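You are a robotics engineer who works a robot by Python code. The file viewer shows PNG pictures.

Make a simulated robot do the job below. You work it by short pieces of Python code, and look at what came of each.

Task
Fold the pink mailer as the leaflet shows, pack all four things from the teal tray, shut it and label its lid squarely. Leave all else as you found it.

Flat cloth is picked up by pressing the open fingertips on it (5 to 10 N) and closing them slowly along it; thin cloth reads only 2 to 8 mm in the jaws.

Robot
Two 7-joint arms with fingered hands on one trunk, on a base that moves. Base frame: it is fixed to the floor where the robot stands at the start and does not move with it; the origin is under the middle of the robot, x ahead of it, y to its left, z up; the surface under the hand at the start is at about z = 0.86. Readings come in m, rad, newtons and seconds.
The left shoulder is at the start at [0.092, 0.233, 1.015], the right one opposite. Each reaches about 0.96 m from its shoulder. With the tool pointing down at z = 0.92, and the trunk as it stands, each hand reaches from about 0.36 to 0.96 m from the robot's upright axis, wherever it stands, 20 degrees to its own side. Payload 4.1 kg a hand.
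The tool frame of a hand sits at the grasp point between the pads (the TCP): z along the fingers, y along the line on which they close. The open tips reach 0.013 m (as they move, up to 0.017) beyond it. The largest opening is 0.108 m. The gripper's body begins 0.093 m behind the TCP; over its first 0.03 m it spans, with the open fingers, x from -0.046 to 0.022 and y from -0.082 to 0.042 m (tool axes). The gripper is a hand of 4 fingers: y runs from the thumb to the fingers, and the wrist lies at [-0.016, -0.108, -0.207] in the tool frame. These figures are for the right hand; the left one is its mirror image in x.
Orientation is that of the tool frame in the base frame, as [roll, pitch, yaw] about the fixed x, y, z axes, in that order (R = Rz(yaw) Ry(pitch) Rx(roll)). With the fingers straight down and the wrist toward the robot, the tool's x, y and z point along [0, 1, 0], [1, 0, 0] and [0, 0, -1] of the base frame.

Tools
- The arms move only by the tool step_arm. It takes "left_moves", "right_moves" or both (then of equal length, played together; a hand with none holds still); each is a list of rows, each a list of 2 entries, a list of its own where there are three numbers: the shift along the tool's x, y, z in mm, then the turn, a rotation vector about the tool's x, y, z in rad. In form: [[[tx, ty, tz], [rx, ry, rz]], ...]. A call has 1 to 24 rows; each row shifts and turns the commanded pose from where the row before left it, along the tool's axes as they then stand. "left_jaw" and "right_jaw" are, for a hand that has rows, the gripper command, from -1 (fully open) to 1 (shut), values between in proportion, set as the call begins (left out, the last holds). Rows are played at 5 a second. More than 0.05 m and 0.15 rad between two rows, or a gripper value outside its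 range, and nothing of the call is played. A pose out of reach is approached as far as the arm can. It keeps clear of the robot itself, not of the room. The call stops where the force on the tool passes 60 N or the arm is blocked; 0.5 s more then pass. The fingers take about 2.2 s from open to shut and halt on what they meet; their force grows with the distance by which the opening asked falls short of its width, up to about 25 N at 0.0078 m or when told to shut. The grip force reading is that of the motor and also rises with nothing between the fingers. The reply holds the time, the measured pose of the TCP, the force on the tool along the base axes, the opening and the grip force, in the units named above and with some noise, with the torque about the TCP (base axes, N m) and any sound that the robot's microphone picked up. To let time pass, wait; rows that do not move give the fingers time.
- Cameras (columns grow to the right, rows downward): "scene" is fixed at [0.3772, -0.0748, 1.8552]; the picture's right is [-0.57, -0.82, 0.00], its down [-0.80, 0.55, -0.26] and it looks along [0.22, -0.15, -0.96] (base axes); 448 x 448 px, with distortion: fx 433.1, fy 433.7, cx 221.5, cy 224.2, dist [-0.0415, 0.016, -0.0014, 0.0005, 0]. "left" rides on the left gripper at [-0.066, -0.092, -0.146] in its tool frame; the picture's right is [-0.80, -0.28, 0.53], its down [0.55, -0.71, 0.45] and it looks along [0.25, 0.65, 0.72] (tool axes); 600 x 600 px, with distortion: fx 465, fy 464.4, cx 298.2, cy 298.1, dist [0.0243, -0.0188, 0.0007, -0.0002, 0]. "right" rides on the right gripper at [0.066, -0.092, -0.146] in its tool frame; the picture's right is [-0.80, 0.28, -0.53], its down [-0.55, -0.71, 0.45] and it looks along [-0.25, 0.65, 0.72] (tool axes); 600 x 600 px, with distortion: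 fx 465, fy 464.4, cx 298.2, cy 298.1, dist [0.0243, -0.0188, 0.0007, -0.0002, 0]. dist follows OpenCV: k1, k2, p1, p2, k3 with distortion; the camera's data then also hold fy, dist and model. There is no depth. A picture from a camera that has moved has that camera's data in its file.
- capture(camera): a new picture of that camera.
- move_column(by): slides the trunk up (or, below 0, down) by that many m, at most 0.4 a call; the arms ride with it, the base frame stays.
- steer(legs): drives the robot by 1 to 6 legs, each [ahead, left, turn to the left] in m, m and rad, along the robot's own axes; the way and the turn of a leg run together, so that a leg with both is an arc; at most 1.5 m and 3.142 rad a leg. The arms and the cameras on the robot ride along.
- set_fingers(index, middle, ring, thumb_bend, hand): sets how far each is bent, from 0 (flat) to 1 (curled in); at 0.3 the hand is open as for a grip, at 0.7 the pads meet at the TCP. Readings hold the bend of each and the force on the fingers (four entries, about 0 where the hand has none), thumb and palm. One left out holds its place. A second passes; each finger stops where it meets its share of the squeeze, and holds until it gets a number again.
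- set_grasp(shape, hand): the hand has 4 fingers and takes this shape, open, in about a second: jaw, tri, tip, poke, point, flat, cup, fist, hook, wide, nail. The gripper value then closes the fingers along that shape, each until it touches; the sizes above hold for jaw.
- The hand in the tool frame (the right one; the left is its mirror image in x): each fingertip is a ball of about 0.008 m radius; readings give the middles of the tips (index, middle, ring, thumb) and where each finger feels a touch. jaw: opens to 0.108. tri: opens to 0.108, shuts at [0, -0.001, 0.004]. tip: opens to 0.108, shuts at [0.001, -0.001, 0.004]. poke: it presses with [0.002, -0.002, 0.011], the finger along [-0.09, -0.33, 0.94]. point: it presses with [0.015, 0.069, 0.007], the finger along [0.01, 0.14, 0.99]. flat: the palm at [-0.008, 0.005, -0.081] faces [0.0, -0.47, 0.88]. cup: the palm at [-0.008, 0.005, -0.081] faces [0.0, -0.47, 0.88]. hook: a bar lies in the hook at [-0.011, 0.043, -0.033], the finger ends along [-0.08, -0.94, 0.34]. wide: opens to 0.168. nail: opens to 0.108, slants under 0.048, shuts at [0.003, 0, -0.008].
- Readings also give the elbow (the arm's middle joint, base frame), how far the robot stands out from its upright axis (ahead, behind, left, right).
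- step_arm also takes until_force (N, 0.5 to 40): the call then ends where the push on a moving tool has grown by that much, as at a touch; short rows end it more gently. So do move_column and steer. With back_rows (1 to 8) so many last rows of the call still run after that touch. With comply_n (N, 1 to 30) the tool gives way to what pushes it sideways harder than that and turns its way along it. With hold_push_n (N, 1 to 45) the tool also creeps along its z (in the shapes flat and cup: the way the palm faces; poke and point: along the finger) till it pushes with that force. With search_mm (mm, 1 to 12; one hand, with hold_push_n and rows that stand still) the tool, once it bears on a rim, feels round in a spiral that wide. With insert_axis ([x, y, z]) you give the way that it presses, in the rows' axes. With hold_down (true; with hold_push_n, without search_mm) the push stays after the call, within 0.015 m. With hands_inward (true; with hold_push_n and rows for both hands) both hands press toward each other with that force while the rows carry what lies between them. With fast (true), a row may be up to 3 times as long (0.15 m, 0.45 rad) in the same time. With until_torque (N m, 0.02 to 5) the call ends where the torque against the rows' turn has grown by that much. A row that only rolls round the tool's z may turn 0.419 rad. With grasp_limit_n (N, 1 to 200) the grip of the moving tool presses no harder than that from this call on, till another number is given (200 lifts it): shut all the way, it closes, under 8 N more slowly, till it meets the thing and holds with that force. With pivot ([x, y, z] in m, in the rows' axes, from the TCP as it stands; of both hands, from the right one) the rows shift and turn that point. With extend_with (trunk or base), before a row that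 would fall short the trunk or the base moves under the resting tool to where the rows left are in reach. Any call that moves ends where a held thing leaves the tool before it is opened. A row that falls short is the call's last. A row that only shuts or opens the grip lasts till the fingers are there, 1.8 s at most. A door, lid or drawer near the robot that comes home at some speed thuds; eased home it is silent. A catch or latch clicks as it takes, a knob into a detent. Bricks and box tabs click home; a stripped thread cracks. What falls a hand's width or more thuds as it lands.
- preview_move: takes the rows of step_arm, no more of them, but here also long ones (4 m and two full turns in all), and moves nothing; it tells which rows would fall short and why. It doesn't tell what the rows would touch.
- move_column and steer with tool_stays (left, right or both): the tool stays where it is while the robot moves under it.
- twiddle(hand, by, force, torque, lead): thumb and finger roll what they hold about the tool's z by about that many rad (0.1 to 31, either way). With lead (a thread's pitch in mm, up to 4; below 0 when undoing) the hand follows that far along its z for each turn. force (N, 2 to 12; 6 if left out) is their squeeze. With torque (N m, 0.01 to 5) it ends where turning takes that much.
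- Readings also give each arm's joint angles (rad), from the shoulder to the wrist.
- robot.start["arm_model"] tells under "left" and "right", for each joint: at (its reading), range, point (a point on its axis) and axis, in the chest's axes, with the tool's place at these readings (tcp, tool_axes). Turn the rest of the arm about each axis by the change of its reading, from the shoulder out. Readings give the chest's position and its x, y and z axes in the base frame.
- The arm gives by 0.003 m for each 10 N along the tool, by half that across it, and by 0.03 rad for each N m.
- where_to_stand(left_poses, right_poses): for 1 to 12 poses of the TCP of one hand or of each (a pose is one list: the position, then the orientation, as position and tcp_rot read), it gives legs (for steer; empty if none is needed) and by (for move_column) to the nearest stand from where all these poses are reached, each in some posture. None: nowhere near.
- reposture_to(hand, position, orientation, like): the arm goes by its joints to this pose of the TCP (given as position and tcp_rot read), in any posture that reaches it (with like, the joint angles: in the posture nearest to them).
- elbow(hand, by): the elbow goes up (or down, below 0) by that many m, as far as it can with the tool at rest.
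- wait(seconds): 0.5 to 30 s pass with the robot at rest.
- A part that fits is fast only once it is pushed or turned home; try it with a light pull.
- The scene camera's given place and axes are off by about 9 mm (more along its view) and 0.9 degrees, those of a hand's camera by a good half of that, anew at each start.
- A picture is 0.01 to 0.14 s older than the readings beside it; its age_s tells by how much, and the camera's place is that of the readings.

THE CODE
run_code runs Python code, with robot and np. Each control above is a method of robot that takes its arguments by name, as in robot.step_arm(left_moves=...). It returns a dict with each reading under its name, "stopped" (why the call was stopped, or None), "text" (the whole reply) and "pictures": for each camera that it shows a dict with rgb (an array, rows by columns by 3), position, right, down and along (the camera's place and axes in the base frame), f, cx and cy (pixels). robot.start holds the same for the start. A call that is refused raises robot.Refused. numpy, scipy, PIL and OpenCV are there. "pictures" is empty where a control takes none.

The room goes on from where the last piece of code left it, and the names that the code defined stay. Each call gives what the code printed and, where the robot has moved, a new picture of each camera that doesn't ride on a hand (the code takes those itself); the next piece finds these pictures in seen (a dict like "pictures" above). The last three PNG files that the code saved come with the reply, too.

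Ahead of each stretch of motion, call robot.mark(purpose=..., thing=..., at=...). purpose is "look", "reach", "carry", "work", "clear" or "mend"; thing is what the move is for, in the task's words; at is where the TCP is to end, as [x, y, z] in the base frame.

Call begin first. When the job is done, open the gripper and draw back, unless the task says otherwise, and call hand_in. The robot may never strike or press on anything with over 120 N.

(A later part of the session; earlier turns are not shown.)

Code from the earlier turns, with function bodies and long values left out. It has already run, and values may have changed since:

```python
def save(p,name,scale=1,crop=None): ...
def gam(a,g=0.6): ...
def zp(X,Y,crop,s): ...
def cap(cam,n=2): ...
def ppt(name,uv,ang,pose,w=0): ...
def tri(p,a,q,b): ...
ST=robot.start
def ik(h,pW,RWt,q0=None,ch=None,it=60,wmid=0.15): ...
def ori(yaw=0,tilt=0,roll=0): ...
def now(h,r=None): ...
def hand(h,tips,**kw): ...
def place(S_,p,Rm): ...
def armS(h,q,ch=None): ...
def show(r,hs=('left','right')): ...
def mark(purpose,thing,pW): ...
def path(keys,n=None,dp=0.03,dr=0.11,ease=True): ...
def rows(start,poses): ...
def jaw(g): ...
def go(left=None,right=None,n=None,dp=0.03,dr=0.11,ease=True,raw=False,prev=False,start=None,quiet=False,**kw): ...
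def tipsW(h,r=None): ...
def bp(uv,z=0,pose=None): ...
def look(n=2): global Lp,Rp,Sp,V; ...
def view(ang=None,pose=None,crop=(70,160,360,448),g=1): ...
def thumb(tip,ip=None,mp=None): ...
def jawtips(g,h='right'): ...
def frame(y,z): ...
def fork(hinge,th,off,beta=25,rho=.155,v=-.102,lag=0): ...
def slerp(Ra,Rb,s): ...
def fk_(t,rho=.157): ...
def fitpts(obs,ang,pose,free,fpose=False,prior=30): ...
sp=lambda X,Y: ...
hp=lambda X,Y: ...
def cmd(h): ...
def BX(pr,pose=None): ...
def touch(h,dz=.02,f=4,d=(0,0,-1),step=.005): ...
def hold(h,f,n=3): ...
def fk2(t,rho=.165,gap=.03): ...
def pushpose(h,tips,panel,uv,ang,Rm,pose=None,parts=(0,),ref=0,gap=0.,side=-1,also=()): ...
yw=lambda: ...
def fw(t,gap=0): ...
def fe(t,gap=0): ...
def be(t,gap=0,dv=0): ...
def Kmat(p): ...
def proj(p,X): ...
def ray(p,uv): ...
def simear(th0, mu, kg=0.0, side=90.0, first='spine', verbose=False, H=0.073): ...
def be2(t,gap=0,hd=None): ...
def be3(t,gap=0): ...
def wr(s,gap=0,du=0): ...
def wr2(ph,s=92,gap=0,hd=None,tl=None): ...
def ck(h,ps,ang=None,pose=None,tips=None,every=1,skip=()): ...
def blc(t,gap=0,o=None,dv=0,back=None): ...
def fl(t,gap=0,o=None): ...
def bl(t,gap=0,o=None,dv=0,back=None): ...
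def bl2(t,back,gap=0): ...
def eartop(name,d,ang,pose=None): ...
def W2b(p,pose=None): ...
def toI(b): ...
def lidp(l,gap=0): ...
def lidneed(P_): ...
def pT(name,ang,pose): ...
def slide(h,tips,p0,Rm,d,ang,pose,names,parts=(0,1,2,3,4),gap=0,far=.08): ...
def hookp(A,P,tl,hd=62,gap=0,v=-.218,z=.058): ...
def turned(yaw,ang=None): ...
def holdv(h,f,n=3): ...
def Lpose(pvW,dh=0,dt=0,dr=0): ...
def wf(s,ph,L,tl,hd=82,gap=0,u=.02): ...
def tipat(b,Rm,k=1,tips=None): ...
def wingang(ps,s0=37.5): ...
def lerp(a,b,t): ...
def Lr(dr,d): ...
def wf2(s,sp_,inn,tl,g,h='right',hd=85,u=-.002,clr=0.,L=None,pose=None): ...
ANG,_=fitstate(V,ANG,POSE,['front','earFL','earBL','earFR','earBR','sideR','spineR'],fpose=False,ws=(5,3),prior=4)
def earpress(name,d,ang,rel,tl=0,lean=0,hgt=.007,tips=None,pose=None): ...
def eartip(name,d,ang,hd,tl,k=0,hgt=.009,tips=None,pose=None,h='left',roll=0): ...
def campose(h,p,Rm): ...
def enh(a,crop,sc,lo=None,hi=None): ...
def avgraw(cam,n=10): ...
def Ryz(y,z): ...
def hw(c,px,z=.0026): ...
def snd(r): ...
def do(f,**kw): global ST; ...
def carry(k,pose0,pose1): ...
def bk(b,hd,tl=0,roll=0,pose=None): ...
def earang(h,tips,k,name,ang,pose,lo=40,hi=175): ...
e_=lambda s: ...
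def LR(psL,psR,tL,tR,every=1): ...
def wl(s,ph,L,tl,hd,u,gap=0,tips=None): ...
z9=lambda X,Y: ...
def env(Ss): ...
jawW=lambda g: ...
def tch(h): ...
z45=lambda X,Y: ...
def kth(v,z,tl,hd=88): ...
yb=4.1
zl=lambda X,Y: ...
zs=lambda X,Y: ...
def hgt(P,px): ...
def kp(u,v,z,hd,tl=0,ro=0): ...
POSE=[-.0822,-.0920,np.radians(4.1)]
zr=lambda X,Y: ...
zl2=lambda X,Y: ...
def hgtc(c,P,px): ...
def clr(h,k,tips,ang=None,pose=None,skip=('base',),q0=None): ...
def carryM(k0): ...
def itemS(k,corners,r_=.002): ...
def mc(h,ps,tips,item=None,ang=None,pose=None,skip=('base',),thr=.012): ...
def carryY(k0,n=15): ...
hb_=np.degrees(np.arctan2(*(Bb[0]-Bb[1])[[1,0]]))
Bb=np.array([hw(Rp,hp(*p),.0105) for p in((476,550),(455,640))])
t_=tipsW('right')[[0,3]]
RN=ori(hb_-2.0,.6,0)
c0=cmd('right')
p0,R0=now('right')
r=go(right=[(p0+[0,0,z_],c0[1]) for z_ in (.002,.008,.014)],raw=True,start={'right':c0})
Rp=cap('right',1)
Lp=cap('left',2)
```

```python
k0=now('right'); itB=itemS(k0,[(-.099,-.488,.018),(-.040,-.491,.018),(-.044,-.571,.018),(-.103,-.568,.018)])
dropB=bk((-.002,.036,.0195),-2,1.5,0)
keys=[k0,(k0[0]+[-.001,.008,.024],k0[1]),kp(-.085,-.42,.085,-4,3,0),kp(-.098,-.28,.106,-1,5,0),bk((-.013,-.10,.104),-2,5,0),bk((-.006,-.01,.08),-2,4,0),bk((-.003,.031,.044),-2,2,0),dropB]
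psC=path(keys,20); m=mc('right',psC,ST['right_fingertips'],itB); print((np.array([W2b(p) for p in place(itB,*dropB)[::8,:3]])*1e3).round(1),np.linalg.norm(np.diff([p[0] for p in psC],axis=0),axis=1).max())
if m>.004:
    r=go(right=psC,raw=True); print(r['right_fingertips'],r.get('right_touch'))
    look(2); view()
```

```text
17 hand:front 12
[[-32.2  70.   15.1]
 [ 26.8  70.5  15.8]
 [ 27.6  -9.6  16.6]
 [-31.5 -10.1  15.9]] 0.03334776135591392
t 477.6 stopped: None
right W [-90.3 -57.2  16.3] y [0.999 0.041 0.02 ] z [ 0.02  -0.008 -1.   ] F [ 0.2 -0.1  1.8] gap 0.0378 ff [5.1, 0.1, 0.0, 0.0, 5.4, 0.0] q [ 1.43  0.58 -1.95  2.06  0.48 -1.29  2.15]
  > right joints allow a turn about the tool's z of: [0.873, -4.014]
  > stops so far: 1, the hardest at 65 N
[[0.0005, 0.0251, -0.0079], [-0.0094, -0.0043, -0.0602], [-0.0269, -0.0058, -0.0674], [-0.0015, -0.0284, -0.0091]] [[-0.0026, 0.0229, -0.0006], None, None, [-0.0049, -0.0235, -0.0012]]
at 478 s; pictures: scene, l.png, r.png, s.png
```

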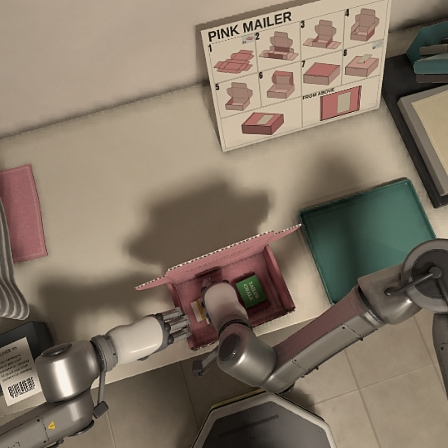

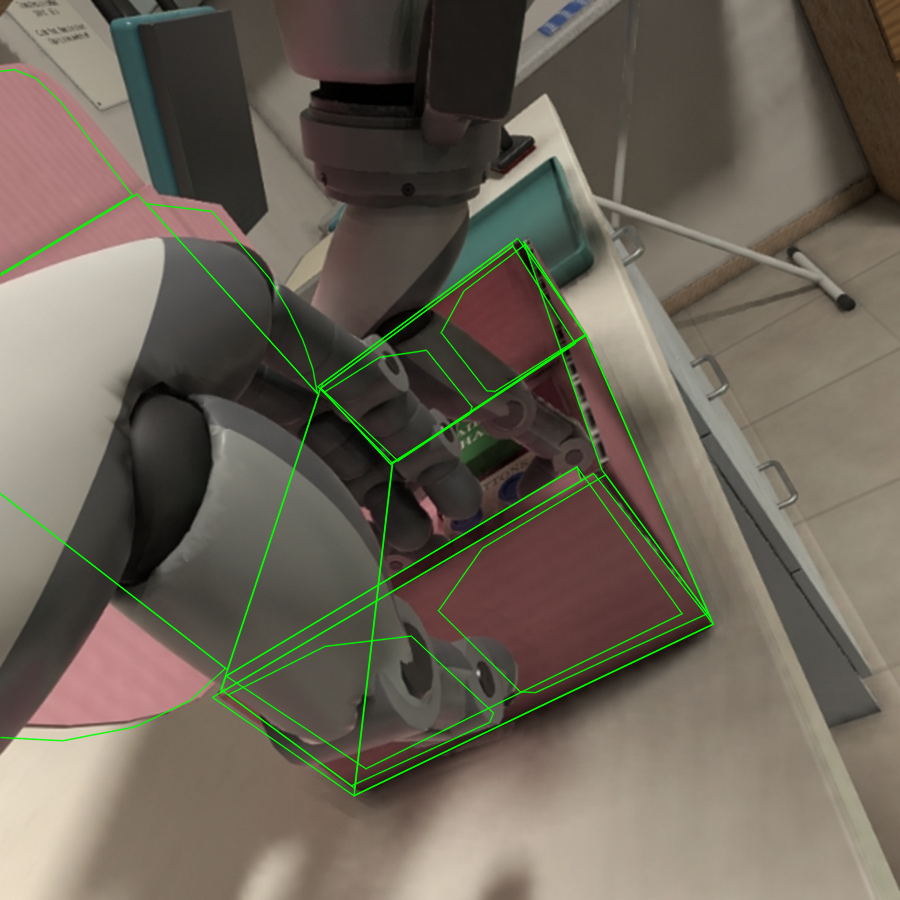

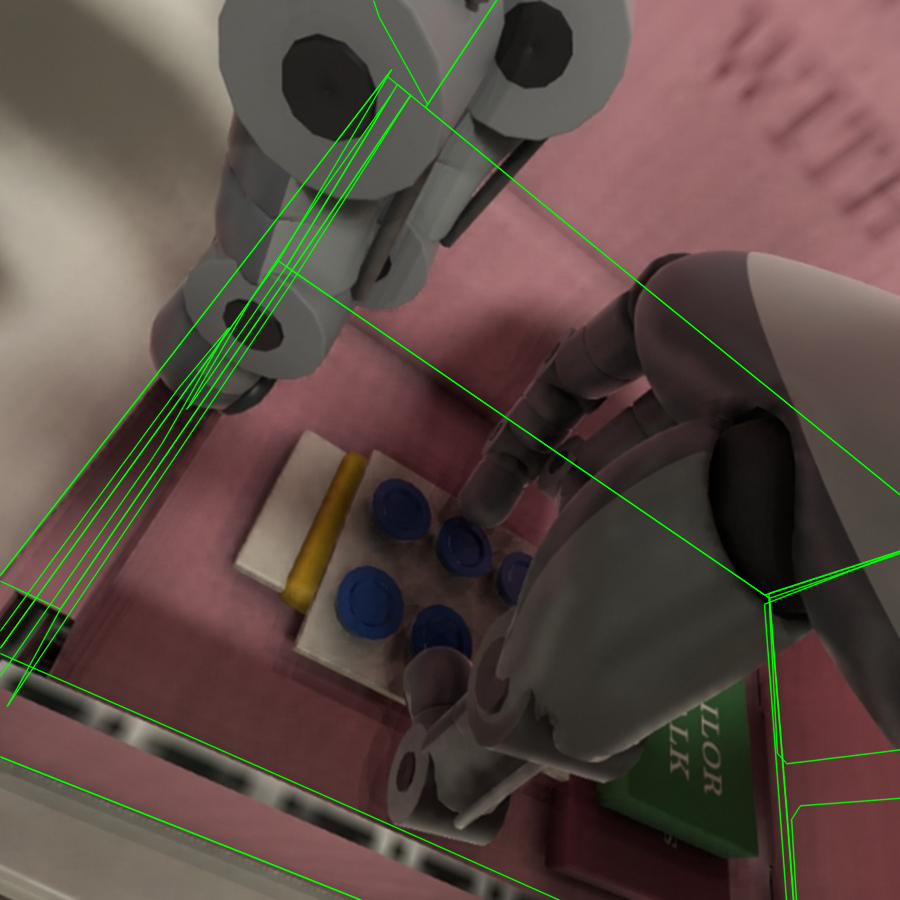

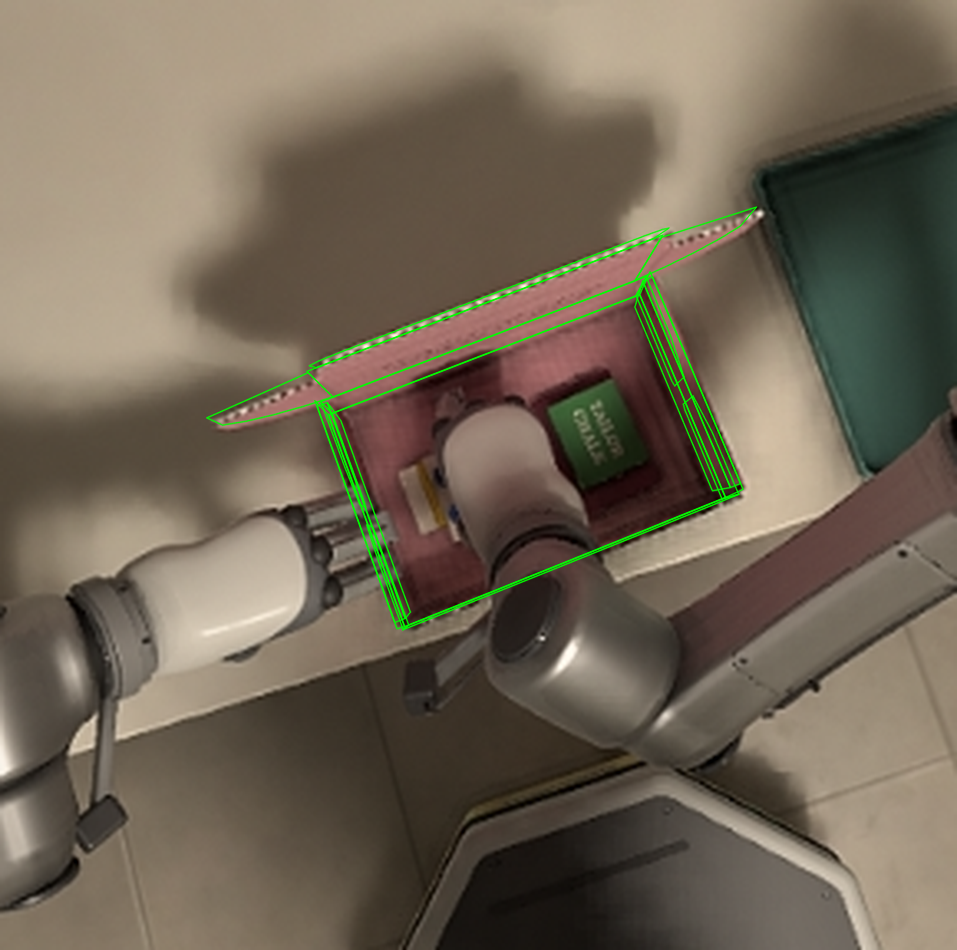

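```python
def Rb(hd,tl,ro): return ori(yb+hd,tl,ro)
def flapK(h,th,w,s,Rm,tips,lid=None):
    sg=-1 if h=='right' else 1; nm='dustR' if h=='right' else 'dustL'; a=dict(ANG); a[nm]=th
    if lid is not None: a['lid']=lid
    return pushpose(h,tips,nm,(.148+s,sg*(.1055+w)),a,Rm,parts=(3,),ref=3),a
T52=jawtips(.052)
for hd,ro in ((0,90),(0,70),(-10,70),(-10,55),(-20,70)):
    Rm=Rb(hd,0,ro); out=[flapK('right',th,.05,.078,Rm,T52) for th in (0,20,40,60,80,100,120)]
    print('hd',hd,'roll',ro,[(W2b(k[0])*1e3).round().astype(int).tolist() for k,a in out])
    print('  ',[clr('right',k,T52,a,skip=('base','dustR'))[0] for k,a in out[::2]])
    k0=now('right'); kk=[(k0[0]+[0,0,.09],k0[1]),kp(-.1,-.33,.15,yb,0,ro*.7),(out[0][0][0]+[0,-.04,0],Rm)]+[k for k,a in out]
    print('  ',robot.preview_move(right_moves=rows(k0,kk))['text'].split('\n')[0][:300])
```

```text
hd 0 roll 90 [[118, -158, 155], [97, -159, 154], [80, -153, 154], [66, -142, 153], [57, -127, 153], [54, -110, 153], [57, -92, 153]]
   [{'lid': 44, 'sideR': 79, 'spineR': 79}, {'lid': 43, 'sideR': 65, 'spineR': 67}, {'lid': 19, 'sideR': 45, 'spineR': 46}, {'lid': 11, 'back': 45, 'sideR': 46}]
   every row is in reach
hd 0 roll 70 [[118, -157, 156], [97, -158, 155], [80, -152, 155], [66, -141, 154], [57, -126, 154], [54, -109, 153], [57, -91, 154]]
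   [{'lid': 44, 'sideR': 79, 'spineR': 79}, {'lid': 43, 'sideR': 71, 'spineR': 73}, {'lid': 17, 'sideR': 49, 'spineR': 51}, {'lid': 11, 'back': 48, 'innerR': 48}]
   every row is in reach
hd -10 roll 70 [[120, -163, 156], [97, -164, 155], [79, -158, 155], [65, -146, 154], [56, -132, 154], [53, -114, 153], [56, -96, 154]]
   [{'lid': 45, 'sideR': 79, 'spineR': 80}, {'lid': 43, 'sideR': 75, 'spineR': 75}, {'lid': 25, 'sideR': 53, 'spineR': 54}, {'lid': 9, 'sideR': 46, 'spineR': 47}]
   every row is in reach
hd -10 roll 55 [[122, -162, 157], [97, -163, 156], [80, -157, 155], [66, -145, 154], [57, -131, 154], [53, -113, 154], [56, -95, 154]]
   [{'lid': 45, 'sideR': 80, 'tuck': 80}, {'lid': 43, 'sideR': 75, 'spineR': 75}, {'lid': 23, 'sideR': 59, 'spineR': 60}, {'lid': 10, 'tuck': 41, 'sideR': 49}]
   every row is in reach
hd -20 roll 70 [[123, -169, 157], [98, -170, 155], [78, -164, 155], [64, -152, 154], [55, -137, 154], [51, -120, 153], [54, -102, 154]]
   [{'lid': 46, 'sideR': 80, 'spineR': 81}, {'lid': 43, 'sideR': 75, 'spineR': 75}, {'lid': 33, 'sideR': 59, 'spineR': 59}, {'lid': 9, 'sideR': 45, 'spineR': 46}]
   every row is in reach
at 478 s; pictures: scene
```

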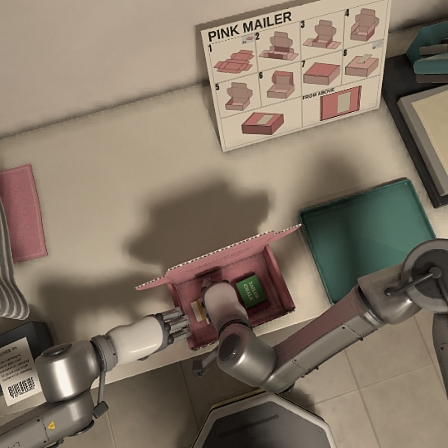

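```python
RF=Rb(-8,0,68); TN=np.array(ST['right_fingertips']); TN[0,1]+=.005; TN[3,1]-=.005
k0=now('right'); kw_=(bp((.120,-.205),.157),RF)
keys=[(k0[0]+[0,0,.002],k0[1]),(k0[0]+[0,0,.035],k0[1]),bk((-.012,.005,.095),-2,5,3),bk((-.016,-.11,.13),-3,6,25),bk((-.002,-.195,.15),-5,3,50),bk((.06,-.22,.157),-7,0,65),kw_]
psA=path(keys,22); print(mc('right',psA,TN)); print(clr('right',kw_,jawtips(.108))); go(right=psA,raw=True,prev=True)
print((np.array([W2b(t) for t in tipsW('left')])*1e3).round(1))
print([np.round(env(np.r_[place(hand('right',jawtips(.108))[0],*k),armS('right',ik('right',*k)[0])])['tray'],3) for k in psA[-3:]])
```

```text
0 hand:front 4; 1 hand:front 5; 2 hand:front 6
0.0043542946825199675
({'dustR': 22, 'lid': 84, 'sideR': 101}, 0, np.float64(0.66))
22 rows every row is in reach
right fingertips at the last pose, as now bent (base frame): [[0.543, -0.389, 1.022], [0.497, -0.427, 1.032], [0.49, -0.438, 1.018], [0.492, -0.371, 1.02]]
[[-38.3 113.3  89.8]
 [-19.8 114.3  90. ]
 [ -2.9 117.8  94.2]
 [-31.1 160.9  71.3]]
[np.float64(0.104), np.float64(0.106), np.float64(0.109)]
at 478 s; pictures: scene
```

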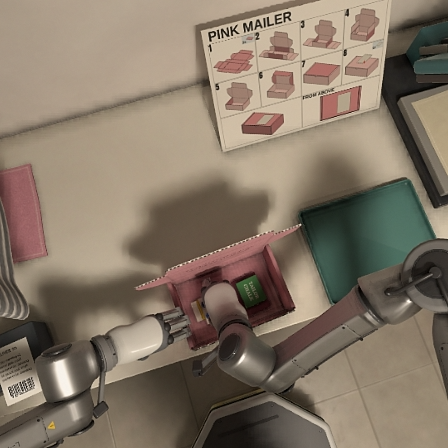

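```python
k1=(k0[0]+[.001,0,.001],k0[1])
keys=[k1,(k0[0]+[.003,0,.035],k0[1]),bk((-.010,.005,.095),-2,5,3),bk((-.016,-.11,.13),-3,6,25),bk((-.002,-.195,.15),-5,3,50),bk((.06,-.22,.157),-7,0,65),kw_]
psA=path(keys,22); m=mc('right',psA,TN)
mark('clear','button card',psA[4][0])
r=go(right=[k1]*3,raw=True,right_jaw=jaw(.047),grasp_limit_n=200,quiet=True); print(r['right_finger_gap'],r['right_finger forces'])
if m>.004 and max(r['right_finger forces'])<1.5:
    mark('reach','right dust flap',kw_[0])
    r=go(right=psA,raw=True,start={'right':k1})
    r=do(robot.set_grasp,shape='jaw',hand='right')
    look(3); view()
```

```text
0 hand:front 7; 1 hand:front 8; 2 hand:front 8
0.0468 [0.0, 0.1, 0.0, 0.0, 0.1, 0.0]
t 484.9 stopped: None
right W [  52.3 -286.2  159.9] y [ 0.998 -0.069  0.006] z [ 0.066  0.925 -0.373] F [0.  0.5 0.7] gap 0.0468 ff [0.1, 0.1, 0.0, 0.0, 0.0, 0.1] q [ 0.68  1.14 -1.06  1.54 -0.03  0.27  2.54]
  > right joints allow a turn about the tool's z of: [0.873, -1.571]
  > stops so far: 1, the hardest at 65 N
at 486 s; pictures: scene, l.png, r.png, s.png
```

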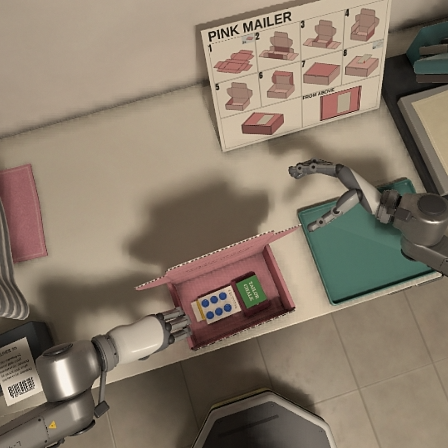

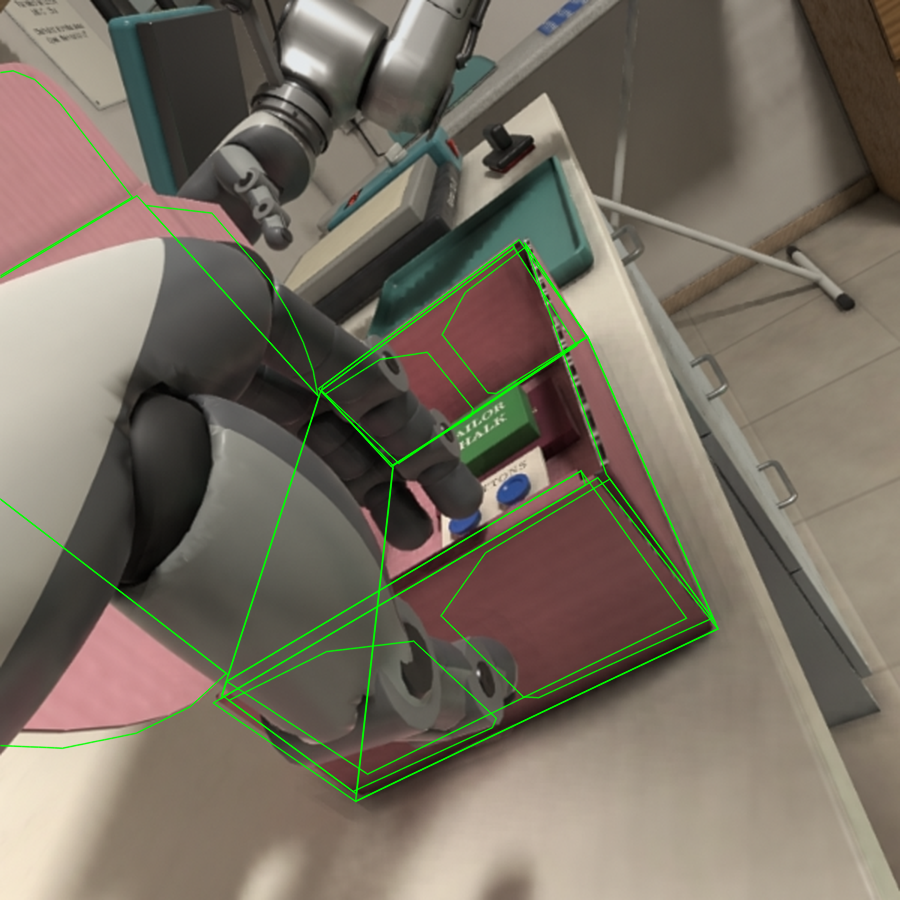

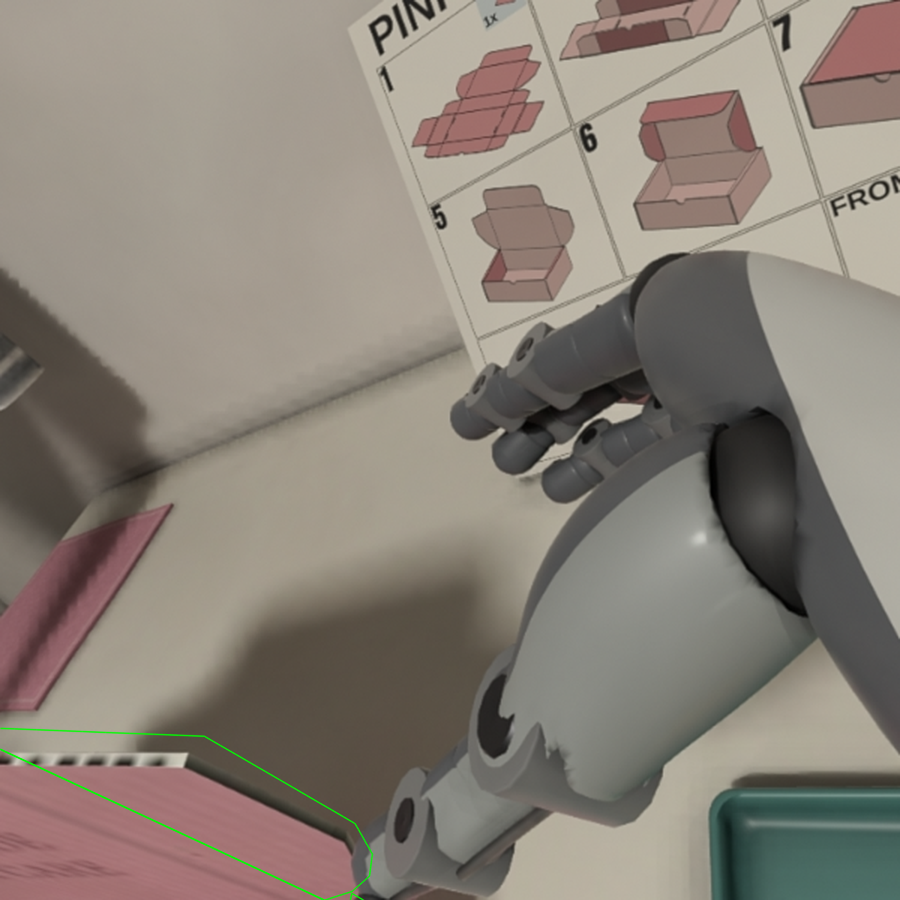

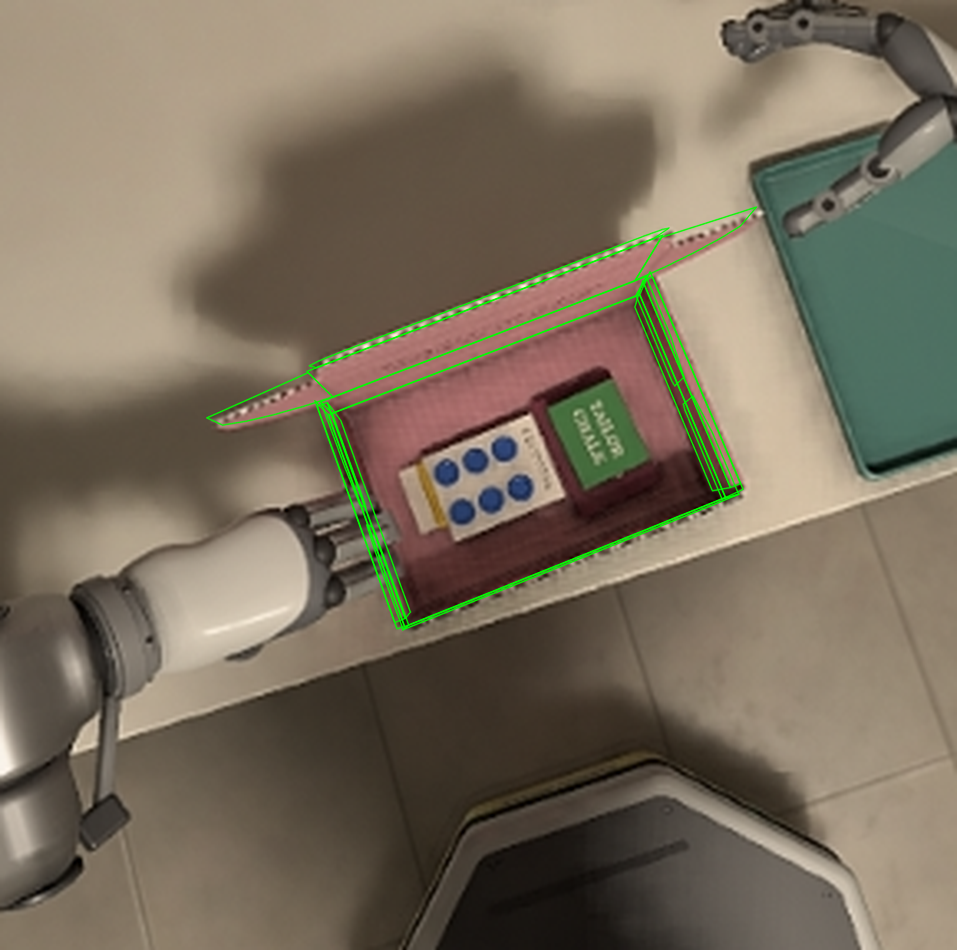

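```python
P,e=tri(Rp,hp(187,760),Lp,hp(208,203)); print((W2b(P)*1e3).round(1),e, (W2b(ppt('dustR',(.2629,-.169),ANG,POSE))*1e3).round(1))
mark('work','pink mailer',now('left')[0]-[0,0,.006])
r=touch('left',.015,3,step=.003); print(r['stopped'],(np.array([W2b(t) for t in tipsW('left')])*1e3).round(1),tch('left'))
if r['stopped']:
    r=holdv('left',16,5); show(r,('left',)); print((np.array([W2b(t) for t in tipsW('left')])*1e3).round(1),tch('left'))
```

```text
[  64.7 -168.7  192.2] 0.004754264600973902 [  69.1 -169.   188.8]
stopped in row 4 (left hand): the force on the tool changed by as much as was asked; the commanded pose now lies on the row's line, as far along as the tool got [[-37.7 111.3  84.3]
 [-18.3 111.3  85.2]
 [ -2.4 115.8  88.7]
 [-30.5 158.9  65.8]] []
t 488.8 stopped: None
left W [-122.4   40.6   77.7] y [ 0.126 -0.911  0.392] z [ 0.071 -0.386 -0.92 ] F [ 2.   1.1 18.5] gap 0.0364 ff [0.1, 18.1, 0.0, 0.0, 0.1, 0.1] q [ 1.37  1.11 -2.    2.07  0.85  0.21  0.3 ]
  > left joints allow a turn about the tool's z of: [4.712, -2.269]
  > stops so far: 1, the hardest at 65 N
[[-37.4 110.4  83.5]
 [-20.3 110.9  84.8]
 [ -2.1 115.1  88.2]
 [-30.1 157.7  64.2]] [None, array([-22., 109.,  76.]), None, None]
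at 489 s; pictures: scene
```

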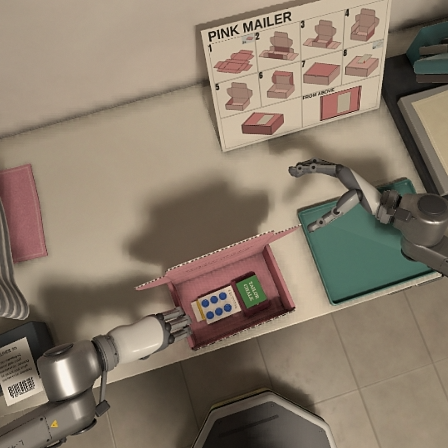

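```python
Lp=cap('left',6); Sp=cap('scene',10)
save(enh(Lp['rgb'].astype(float),(220,270,400,450),5),'l.png'); save(enh(Sp['rgb'].astype(float),(150,285,220,355),13),'s.png')
```

```text
at 489 s; pictures: l.png, s.png
```

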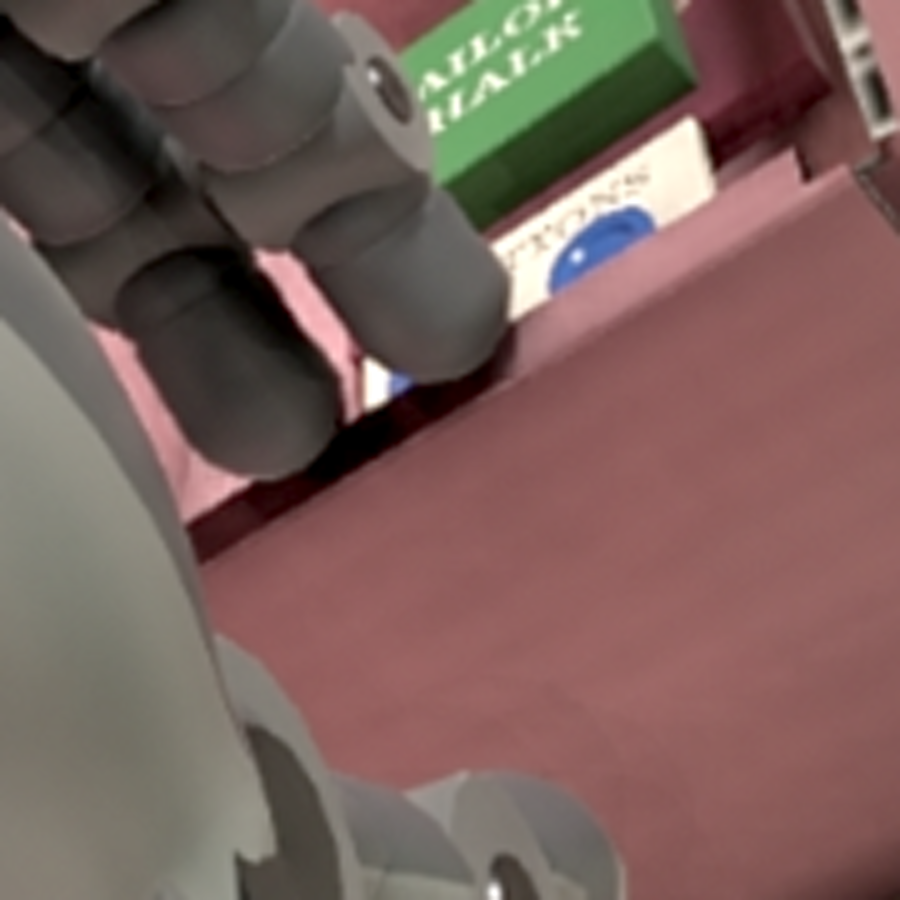

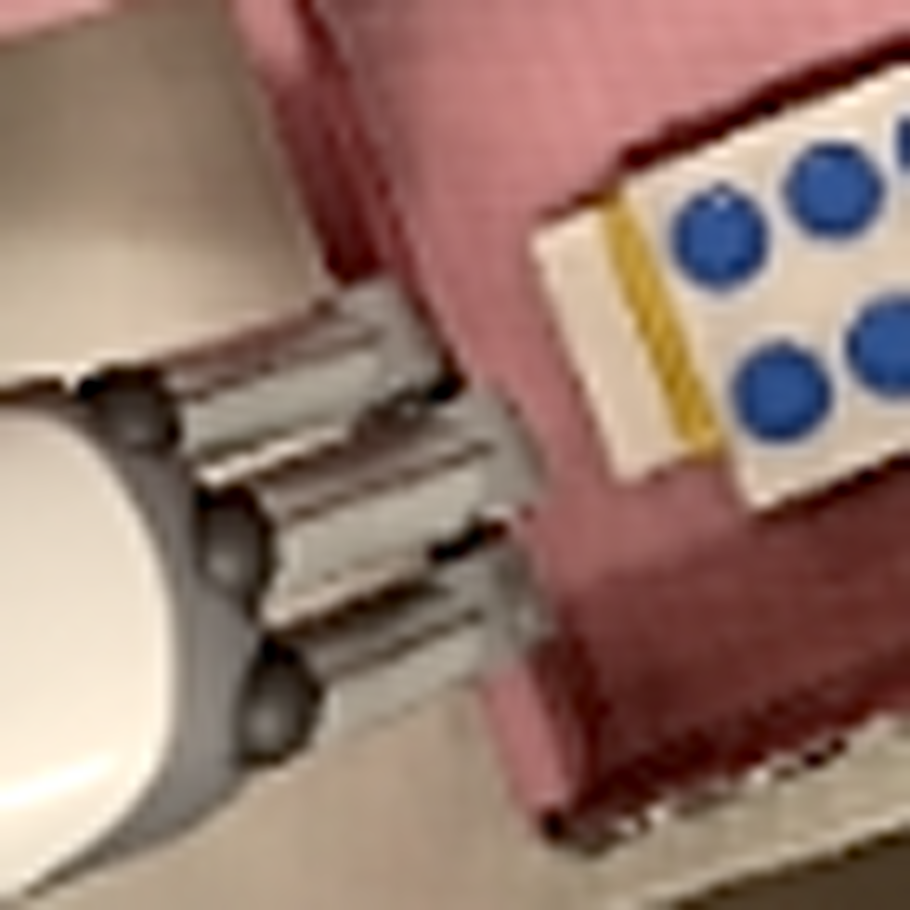

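```python
ANG['dustR']=4; ANG['dustL']=3
arc=[flapK('right',th,w_,.076,RF,T52) for th,w_ in ((4,.052),(15,.052),(28,.051),(42,.05),(56,.05),(70,.05))]
k0=now('right'); pre=[(bp((.124,-.200),.157),RF),(bp((.124,-.185),.157),RF),(bp((.121,-.170),.156),RF)]
ps=path([k0,pre[0]],5,ease=False)+pre[1:]+[k for k,a in arc]
print([(W2b(k[0])*1e3).round().astype(int).tolist() for k in ps])
mark('work','right dust flap',ps[-1][0])
r=go(right=ps,raw=True,right_jaw=jaw(.052)); show(r,('left',)); print(tch('right'),r['right_fingertips'])
ANG['dustR']=70; look(3); view()
```

```text
[[119, -202, 159], [120, -202, 158], [122, -201, 158], [123, -201, 157], [124, -200, 157], [124, -185, 157], [121, -170, 156], [115, -165, 154], [102, -165, 154], [89, -162, 153], [78, -155, 153], [68, -148, 152], [61, -138, 152]]
t 491.7 stopped: None
right W [ -10.9 -227.8  153.6] y [ 0.998 -0.065 -0.002] z [ 0.06   0.927 -0.371] F [ 1.  -1.7  0.8] gap 0.0515 ff [0.0, 0.1, 0.0, 0.0, 2.1, 0.1] q [ 0.56  1.14 -1.    1.81 -0.08  0.05  2.52]
  > right joints allow a turn about the tool's z of: [1.047, -6.283]
  > stops so far: 1, the hardest at 65 N
t 491.7 stopped: None
left W [-122.7   41.4   78.4] y [ 0.123 -0.913  0.39 ] z [ 0.07  -0.384 -0.921] F [-0.6 -0.4 17. ] gap 0.0362 ff [0.0, 17.2, 0.0, 0.1, 0.0, 0.1] q [ 1.38  1.11 -2.    2.07  0.85  0.21  0.3 ]
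  > right joints allow a turn about the tool's z of: [1.047, -6.283]
  > stops so far: 1, the hardest at 65 N
[None, None, None, array([  10., -149.,  155.])] [[0.0081, 0.033, 0.0045], [-0.0099, 0.0341, 0.0043], [-0.0283, 0.0351, 0.0], [-0.0023, -0.0323, 0.0041]]
at 492 s; pictures: scene, l.png, r.png, s.png
```

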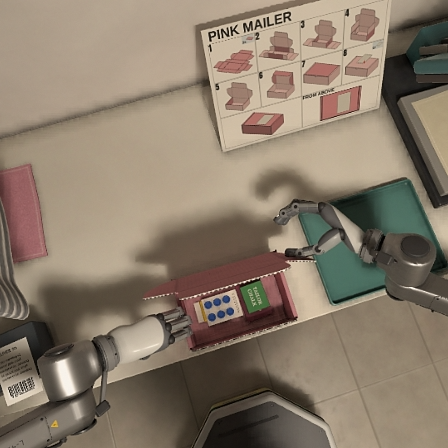

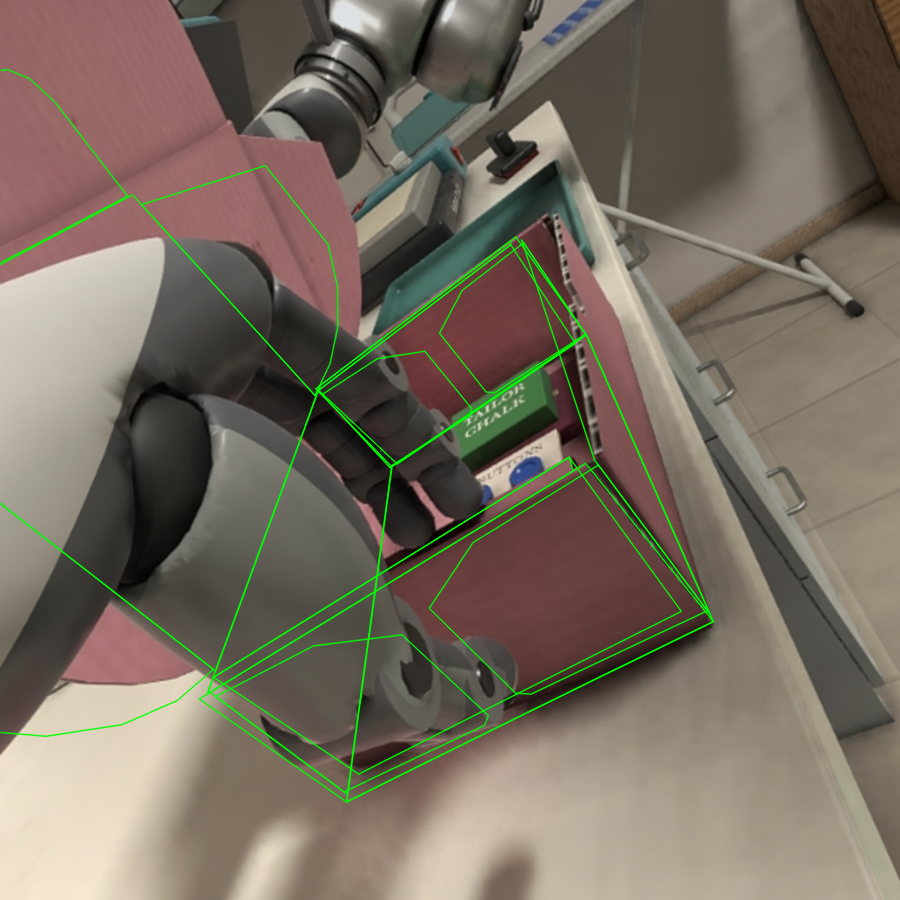

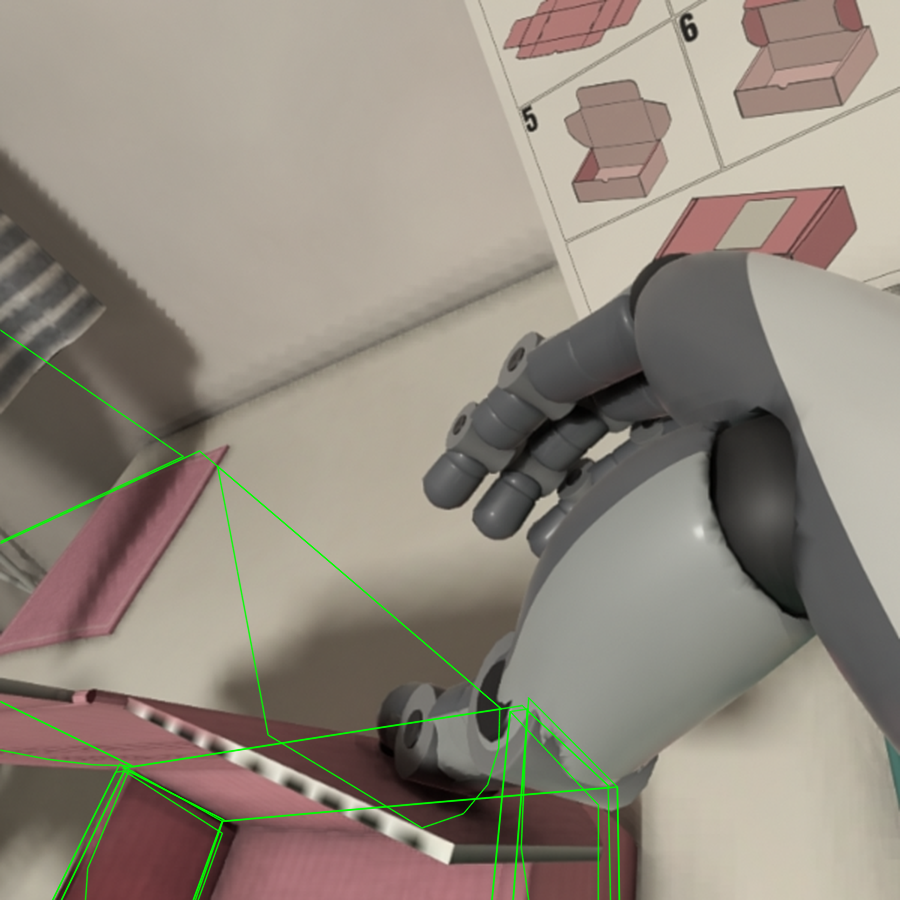

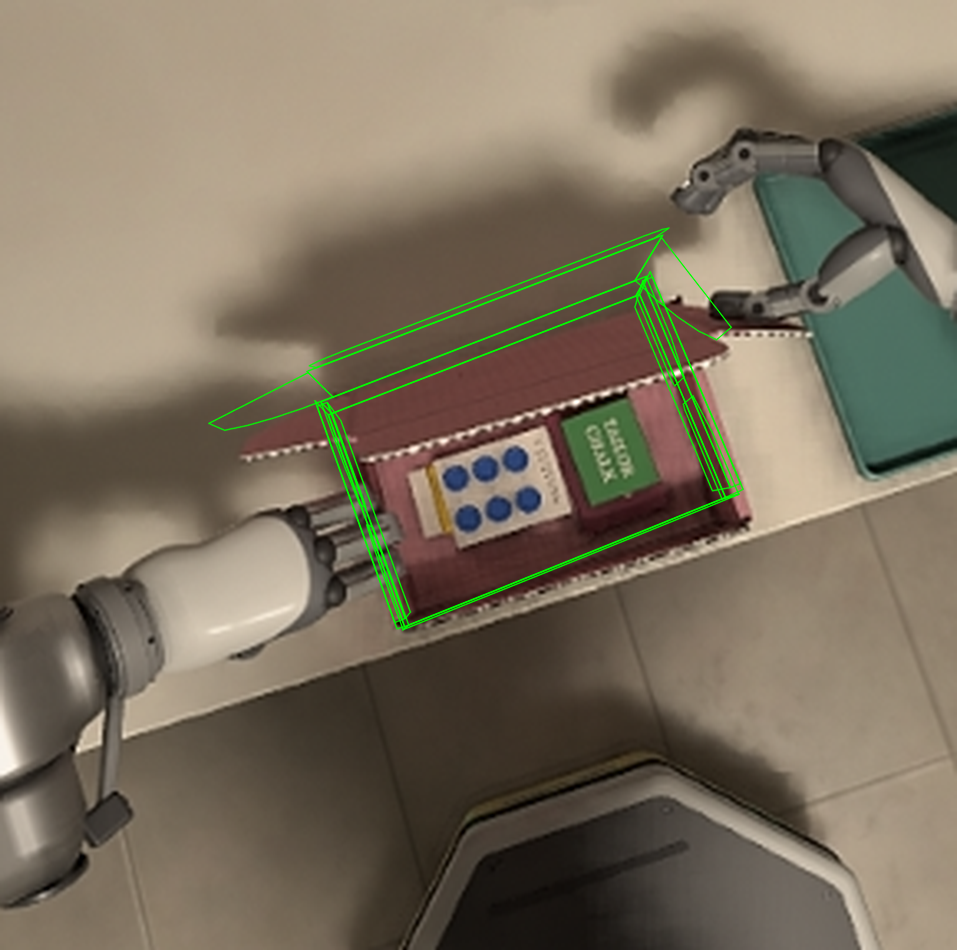

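```python
save(enh(Sp['rgb'].astype(float),(130,225,330,365),5),'s.png'); save(gam(Lp['rgb'],.8),'l.png',1.5); save(gam(Rp['rgb'],.7),'r.png',1.5)
```

```text
at 492 s; pictures: s.png, l.png, r.png
```

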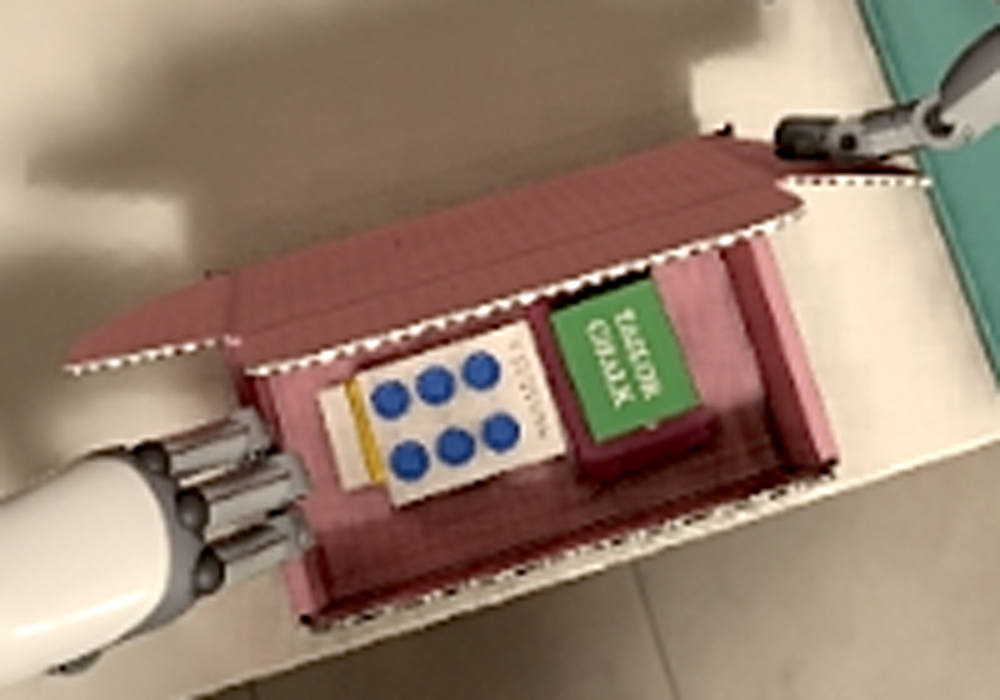

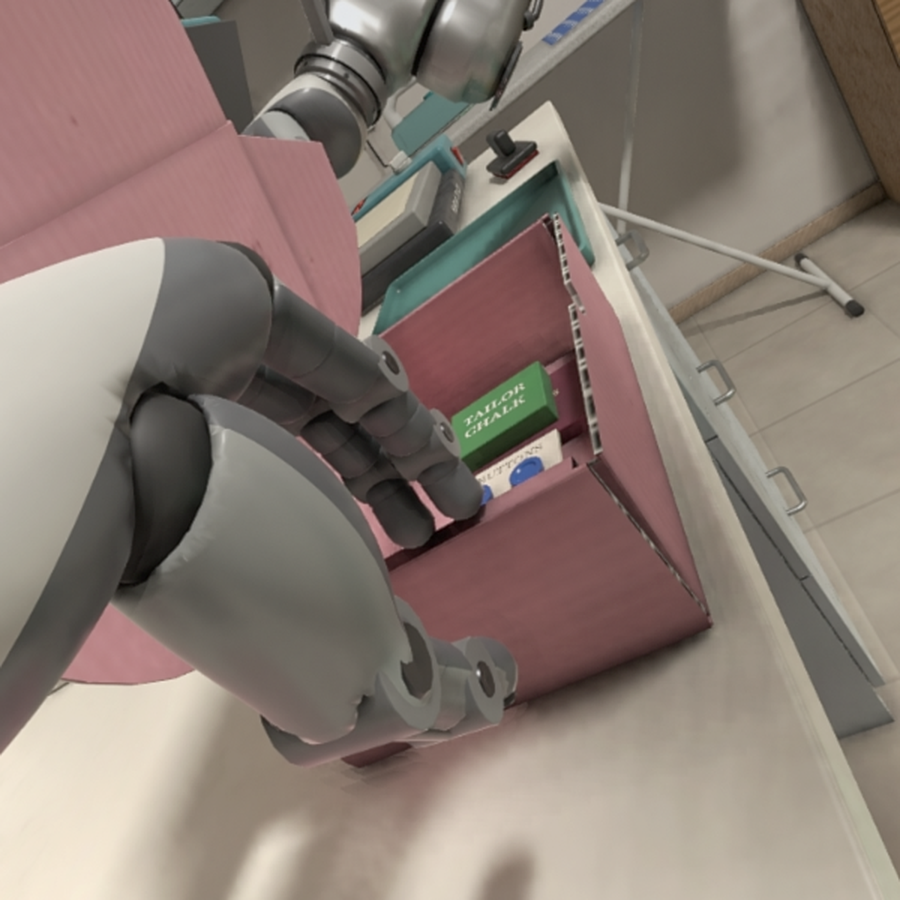

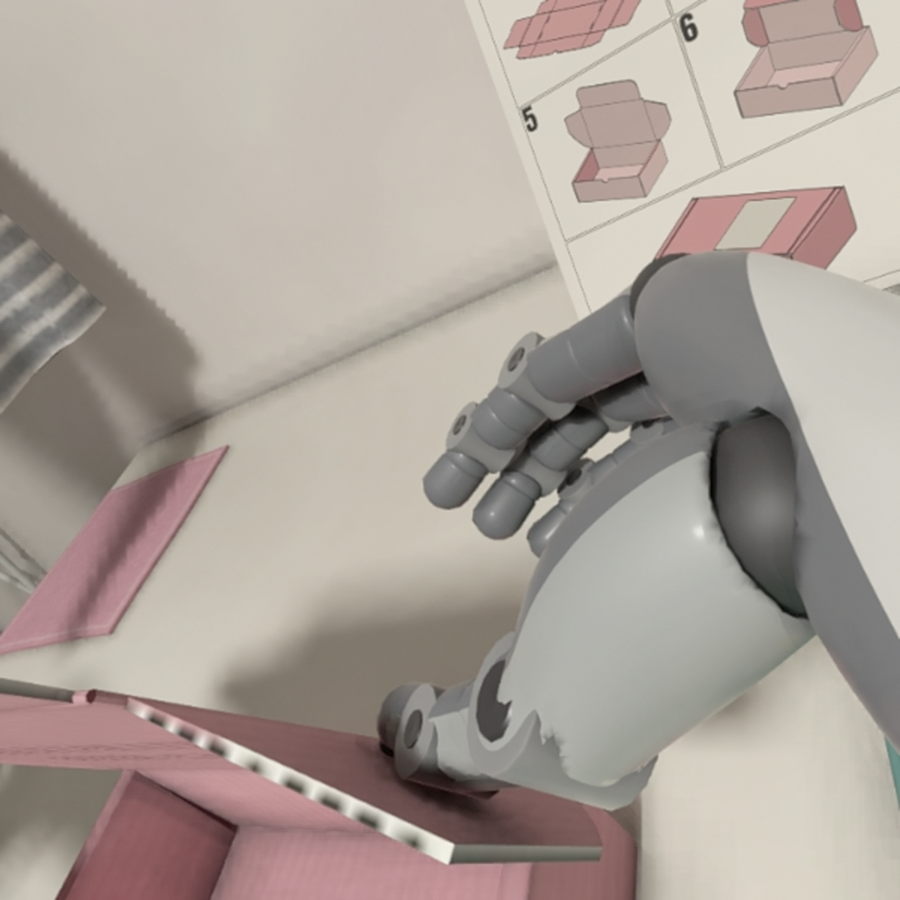

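```python
z5=lambda X,Y: zp(X,Y,(130,225),5)
obs=[(Sp,'dustL',(.2629,.169),z5(67,370)),(Sp,'dustR',(.2629,-.169),z5(930,181)),(Sp,'front',(-.1465,.114),z5(310,626)),(Sp,'front',(-.1465,-.114),z5(834,472)),
(Rp,'dustR',(.2629,-.169),hp(452,853)),(Rp,'dustR',(.2114,-.169),hp(600,855)),(Rp,'dustR',(.286,-.1055),hp(128,703)),
(Lp,'lid',(.292,-.1055),hp(231,121)),(Lp,'dustR',(.2629,-.169),hp(320,142)),(Lp,'base',(-.076,.117),hp(711,626)),(Lp,'front',(-.1465,-.114),hp(556,215)),(Lp,'front',(-.1465,.114),hp(596,452)),(Sp,'tuck',(.359,0),z5(528,297))]
a0=dict(ANG,lid=18,dustR=20,dustL=3,tuck=6)
A_,P_=fitpts(obs,a0,[POSE[0]-.01,POSE[1]+.002,POSE[2]-.09],['lid','dustR','dustL','tuck','front','back'],True)
view(A_,P_,g=.8)
```

```text
res [-2.3  0.2 -0.7 -0.3 -1.4  1.8 -0.5 -0.   3.5  0.   3.4  2.1  1.3  0.4 -1.1  0.7 -1.1  0.3  0.7  0.1 -0.7  0.5  0.5  2.4  0.2 -0. ] pose [-91.9 -96.7] -0.83 {'lid': np.float64(9.3), 'dustR': np.float64(18.3), 'dustL': np.float64(-3.2), 'tuck': np.float64(1.9), 'front': np.float64(87.8), 'back': np.float64(97.4)}
at 492 s; pictures: l.png, r.png, s.png
```

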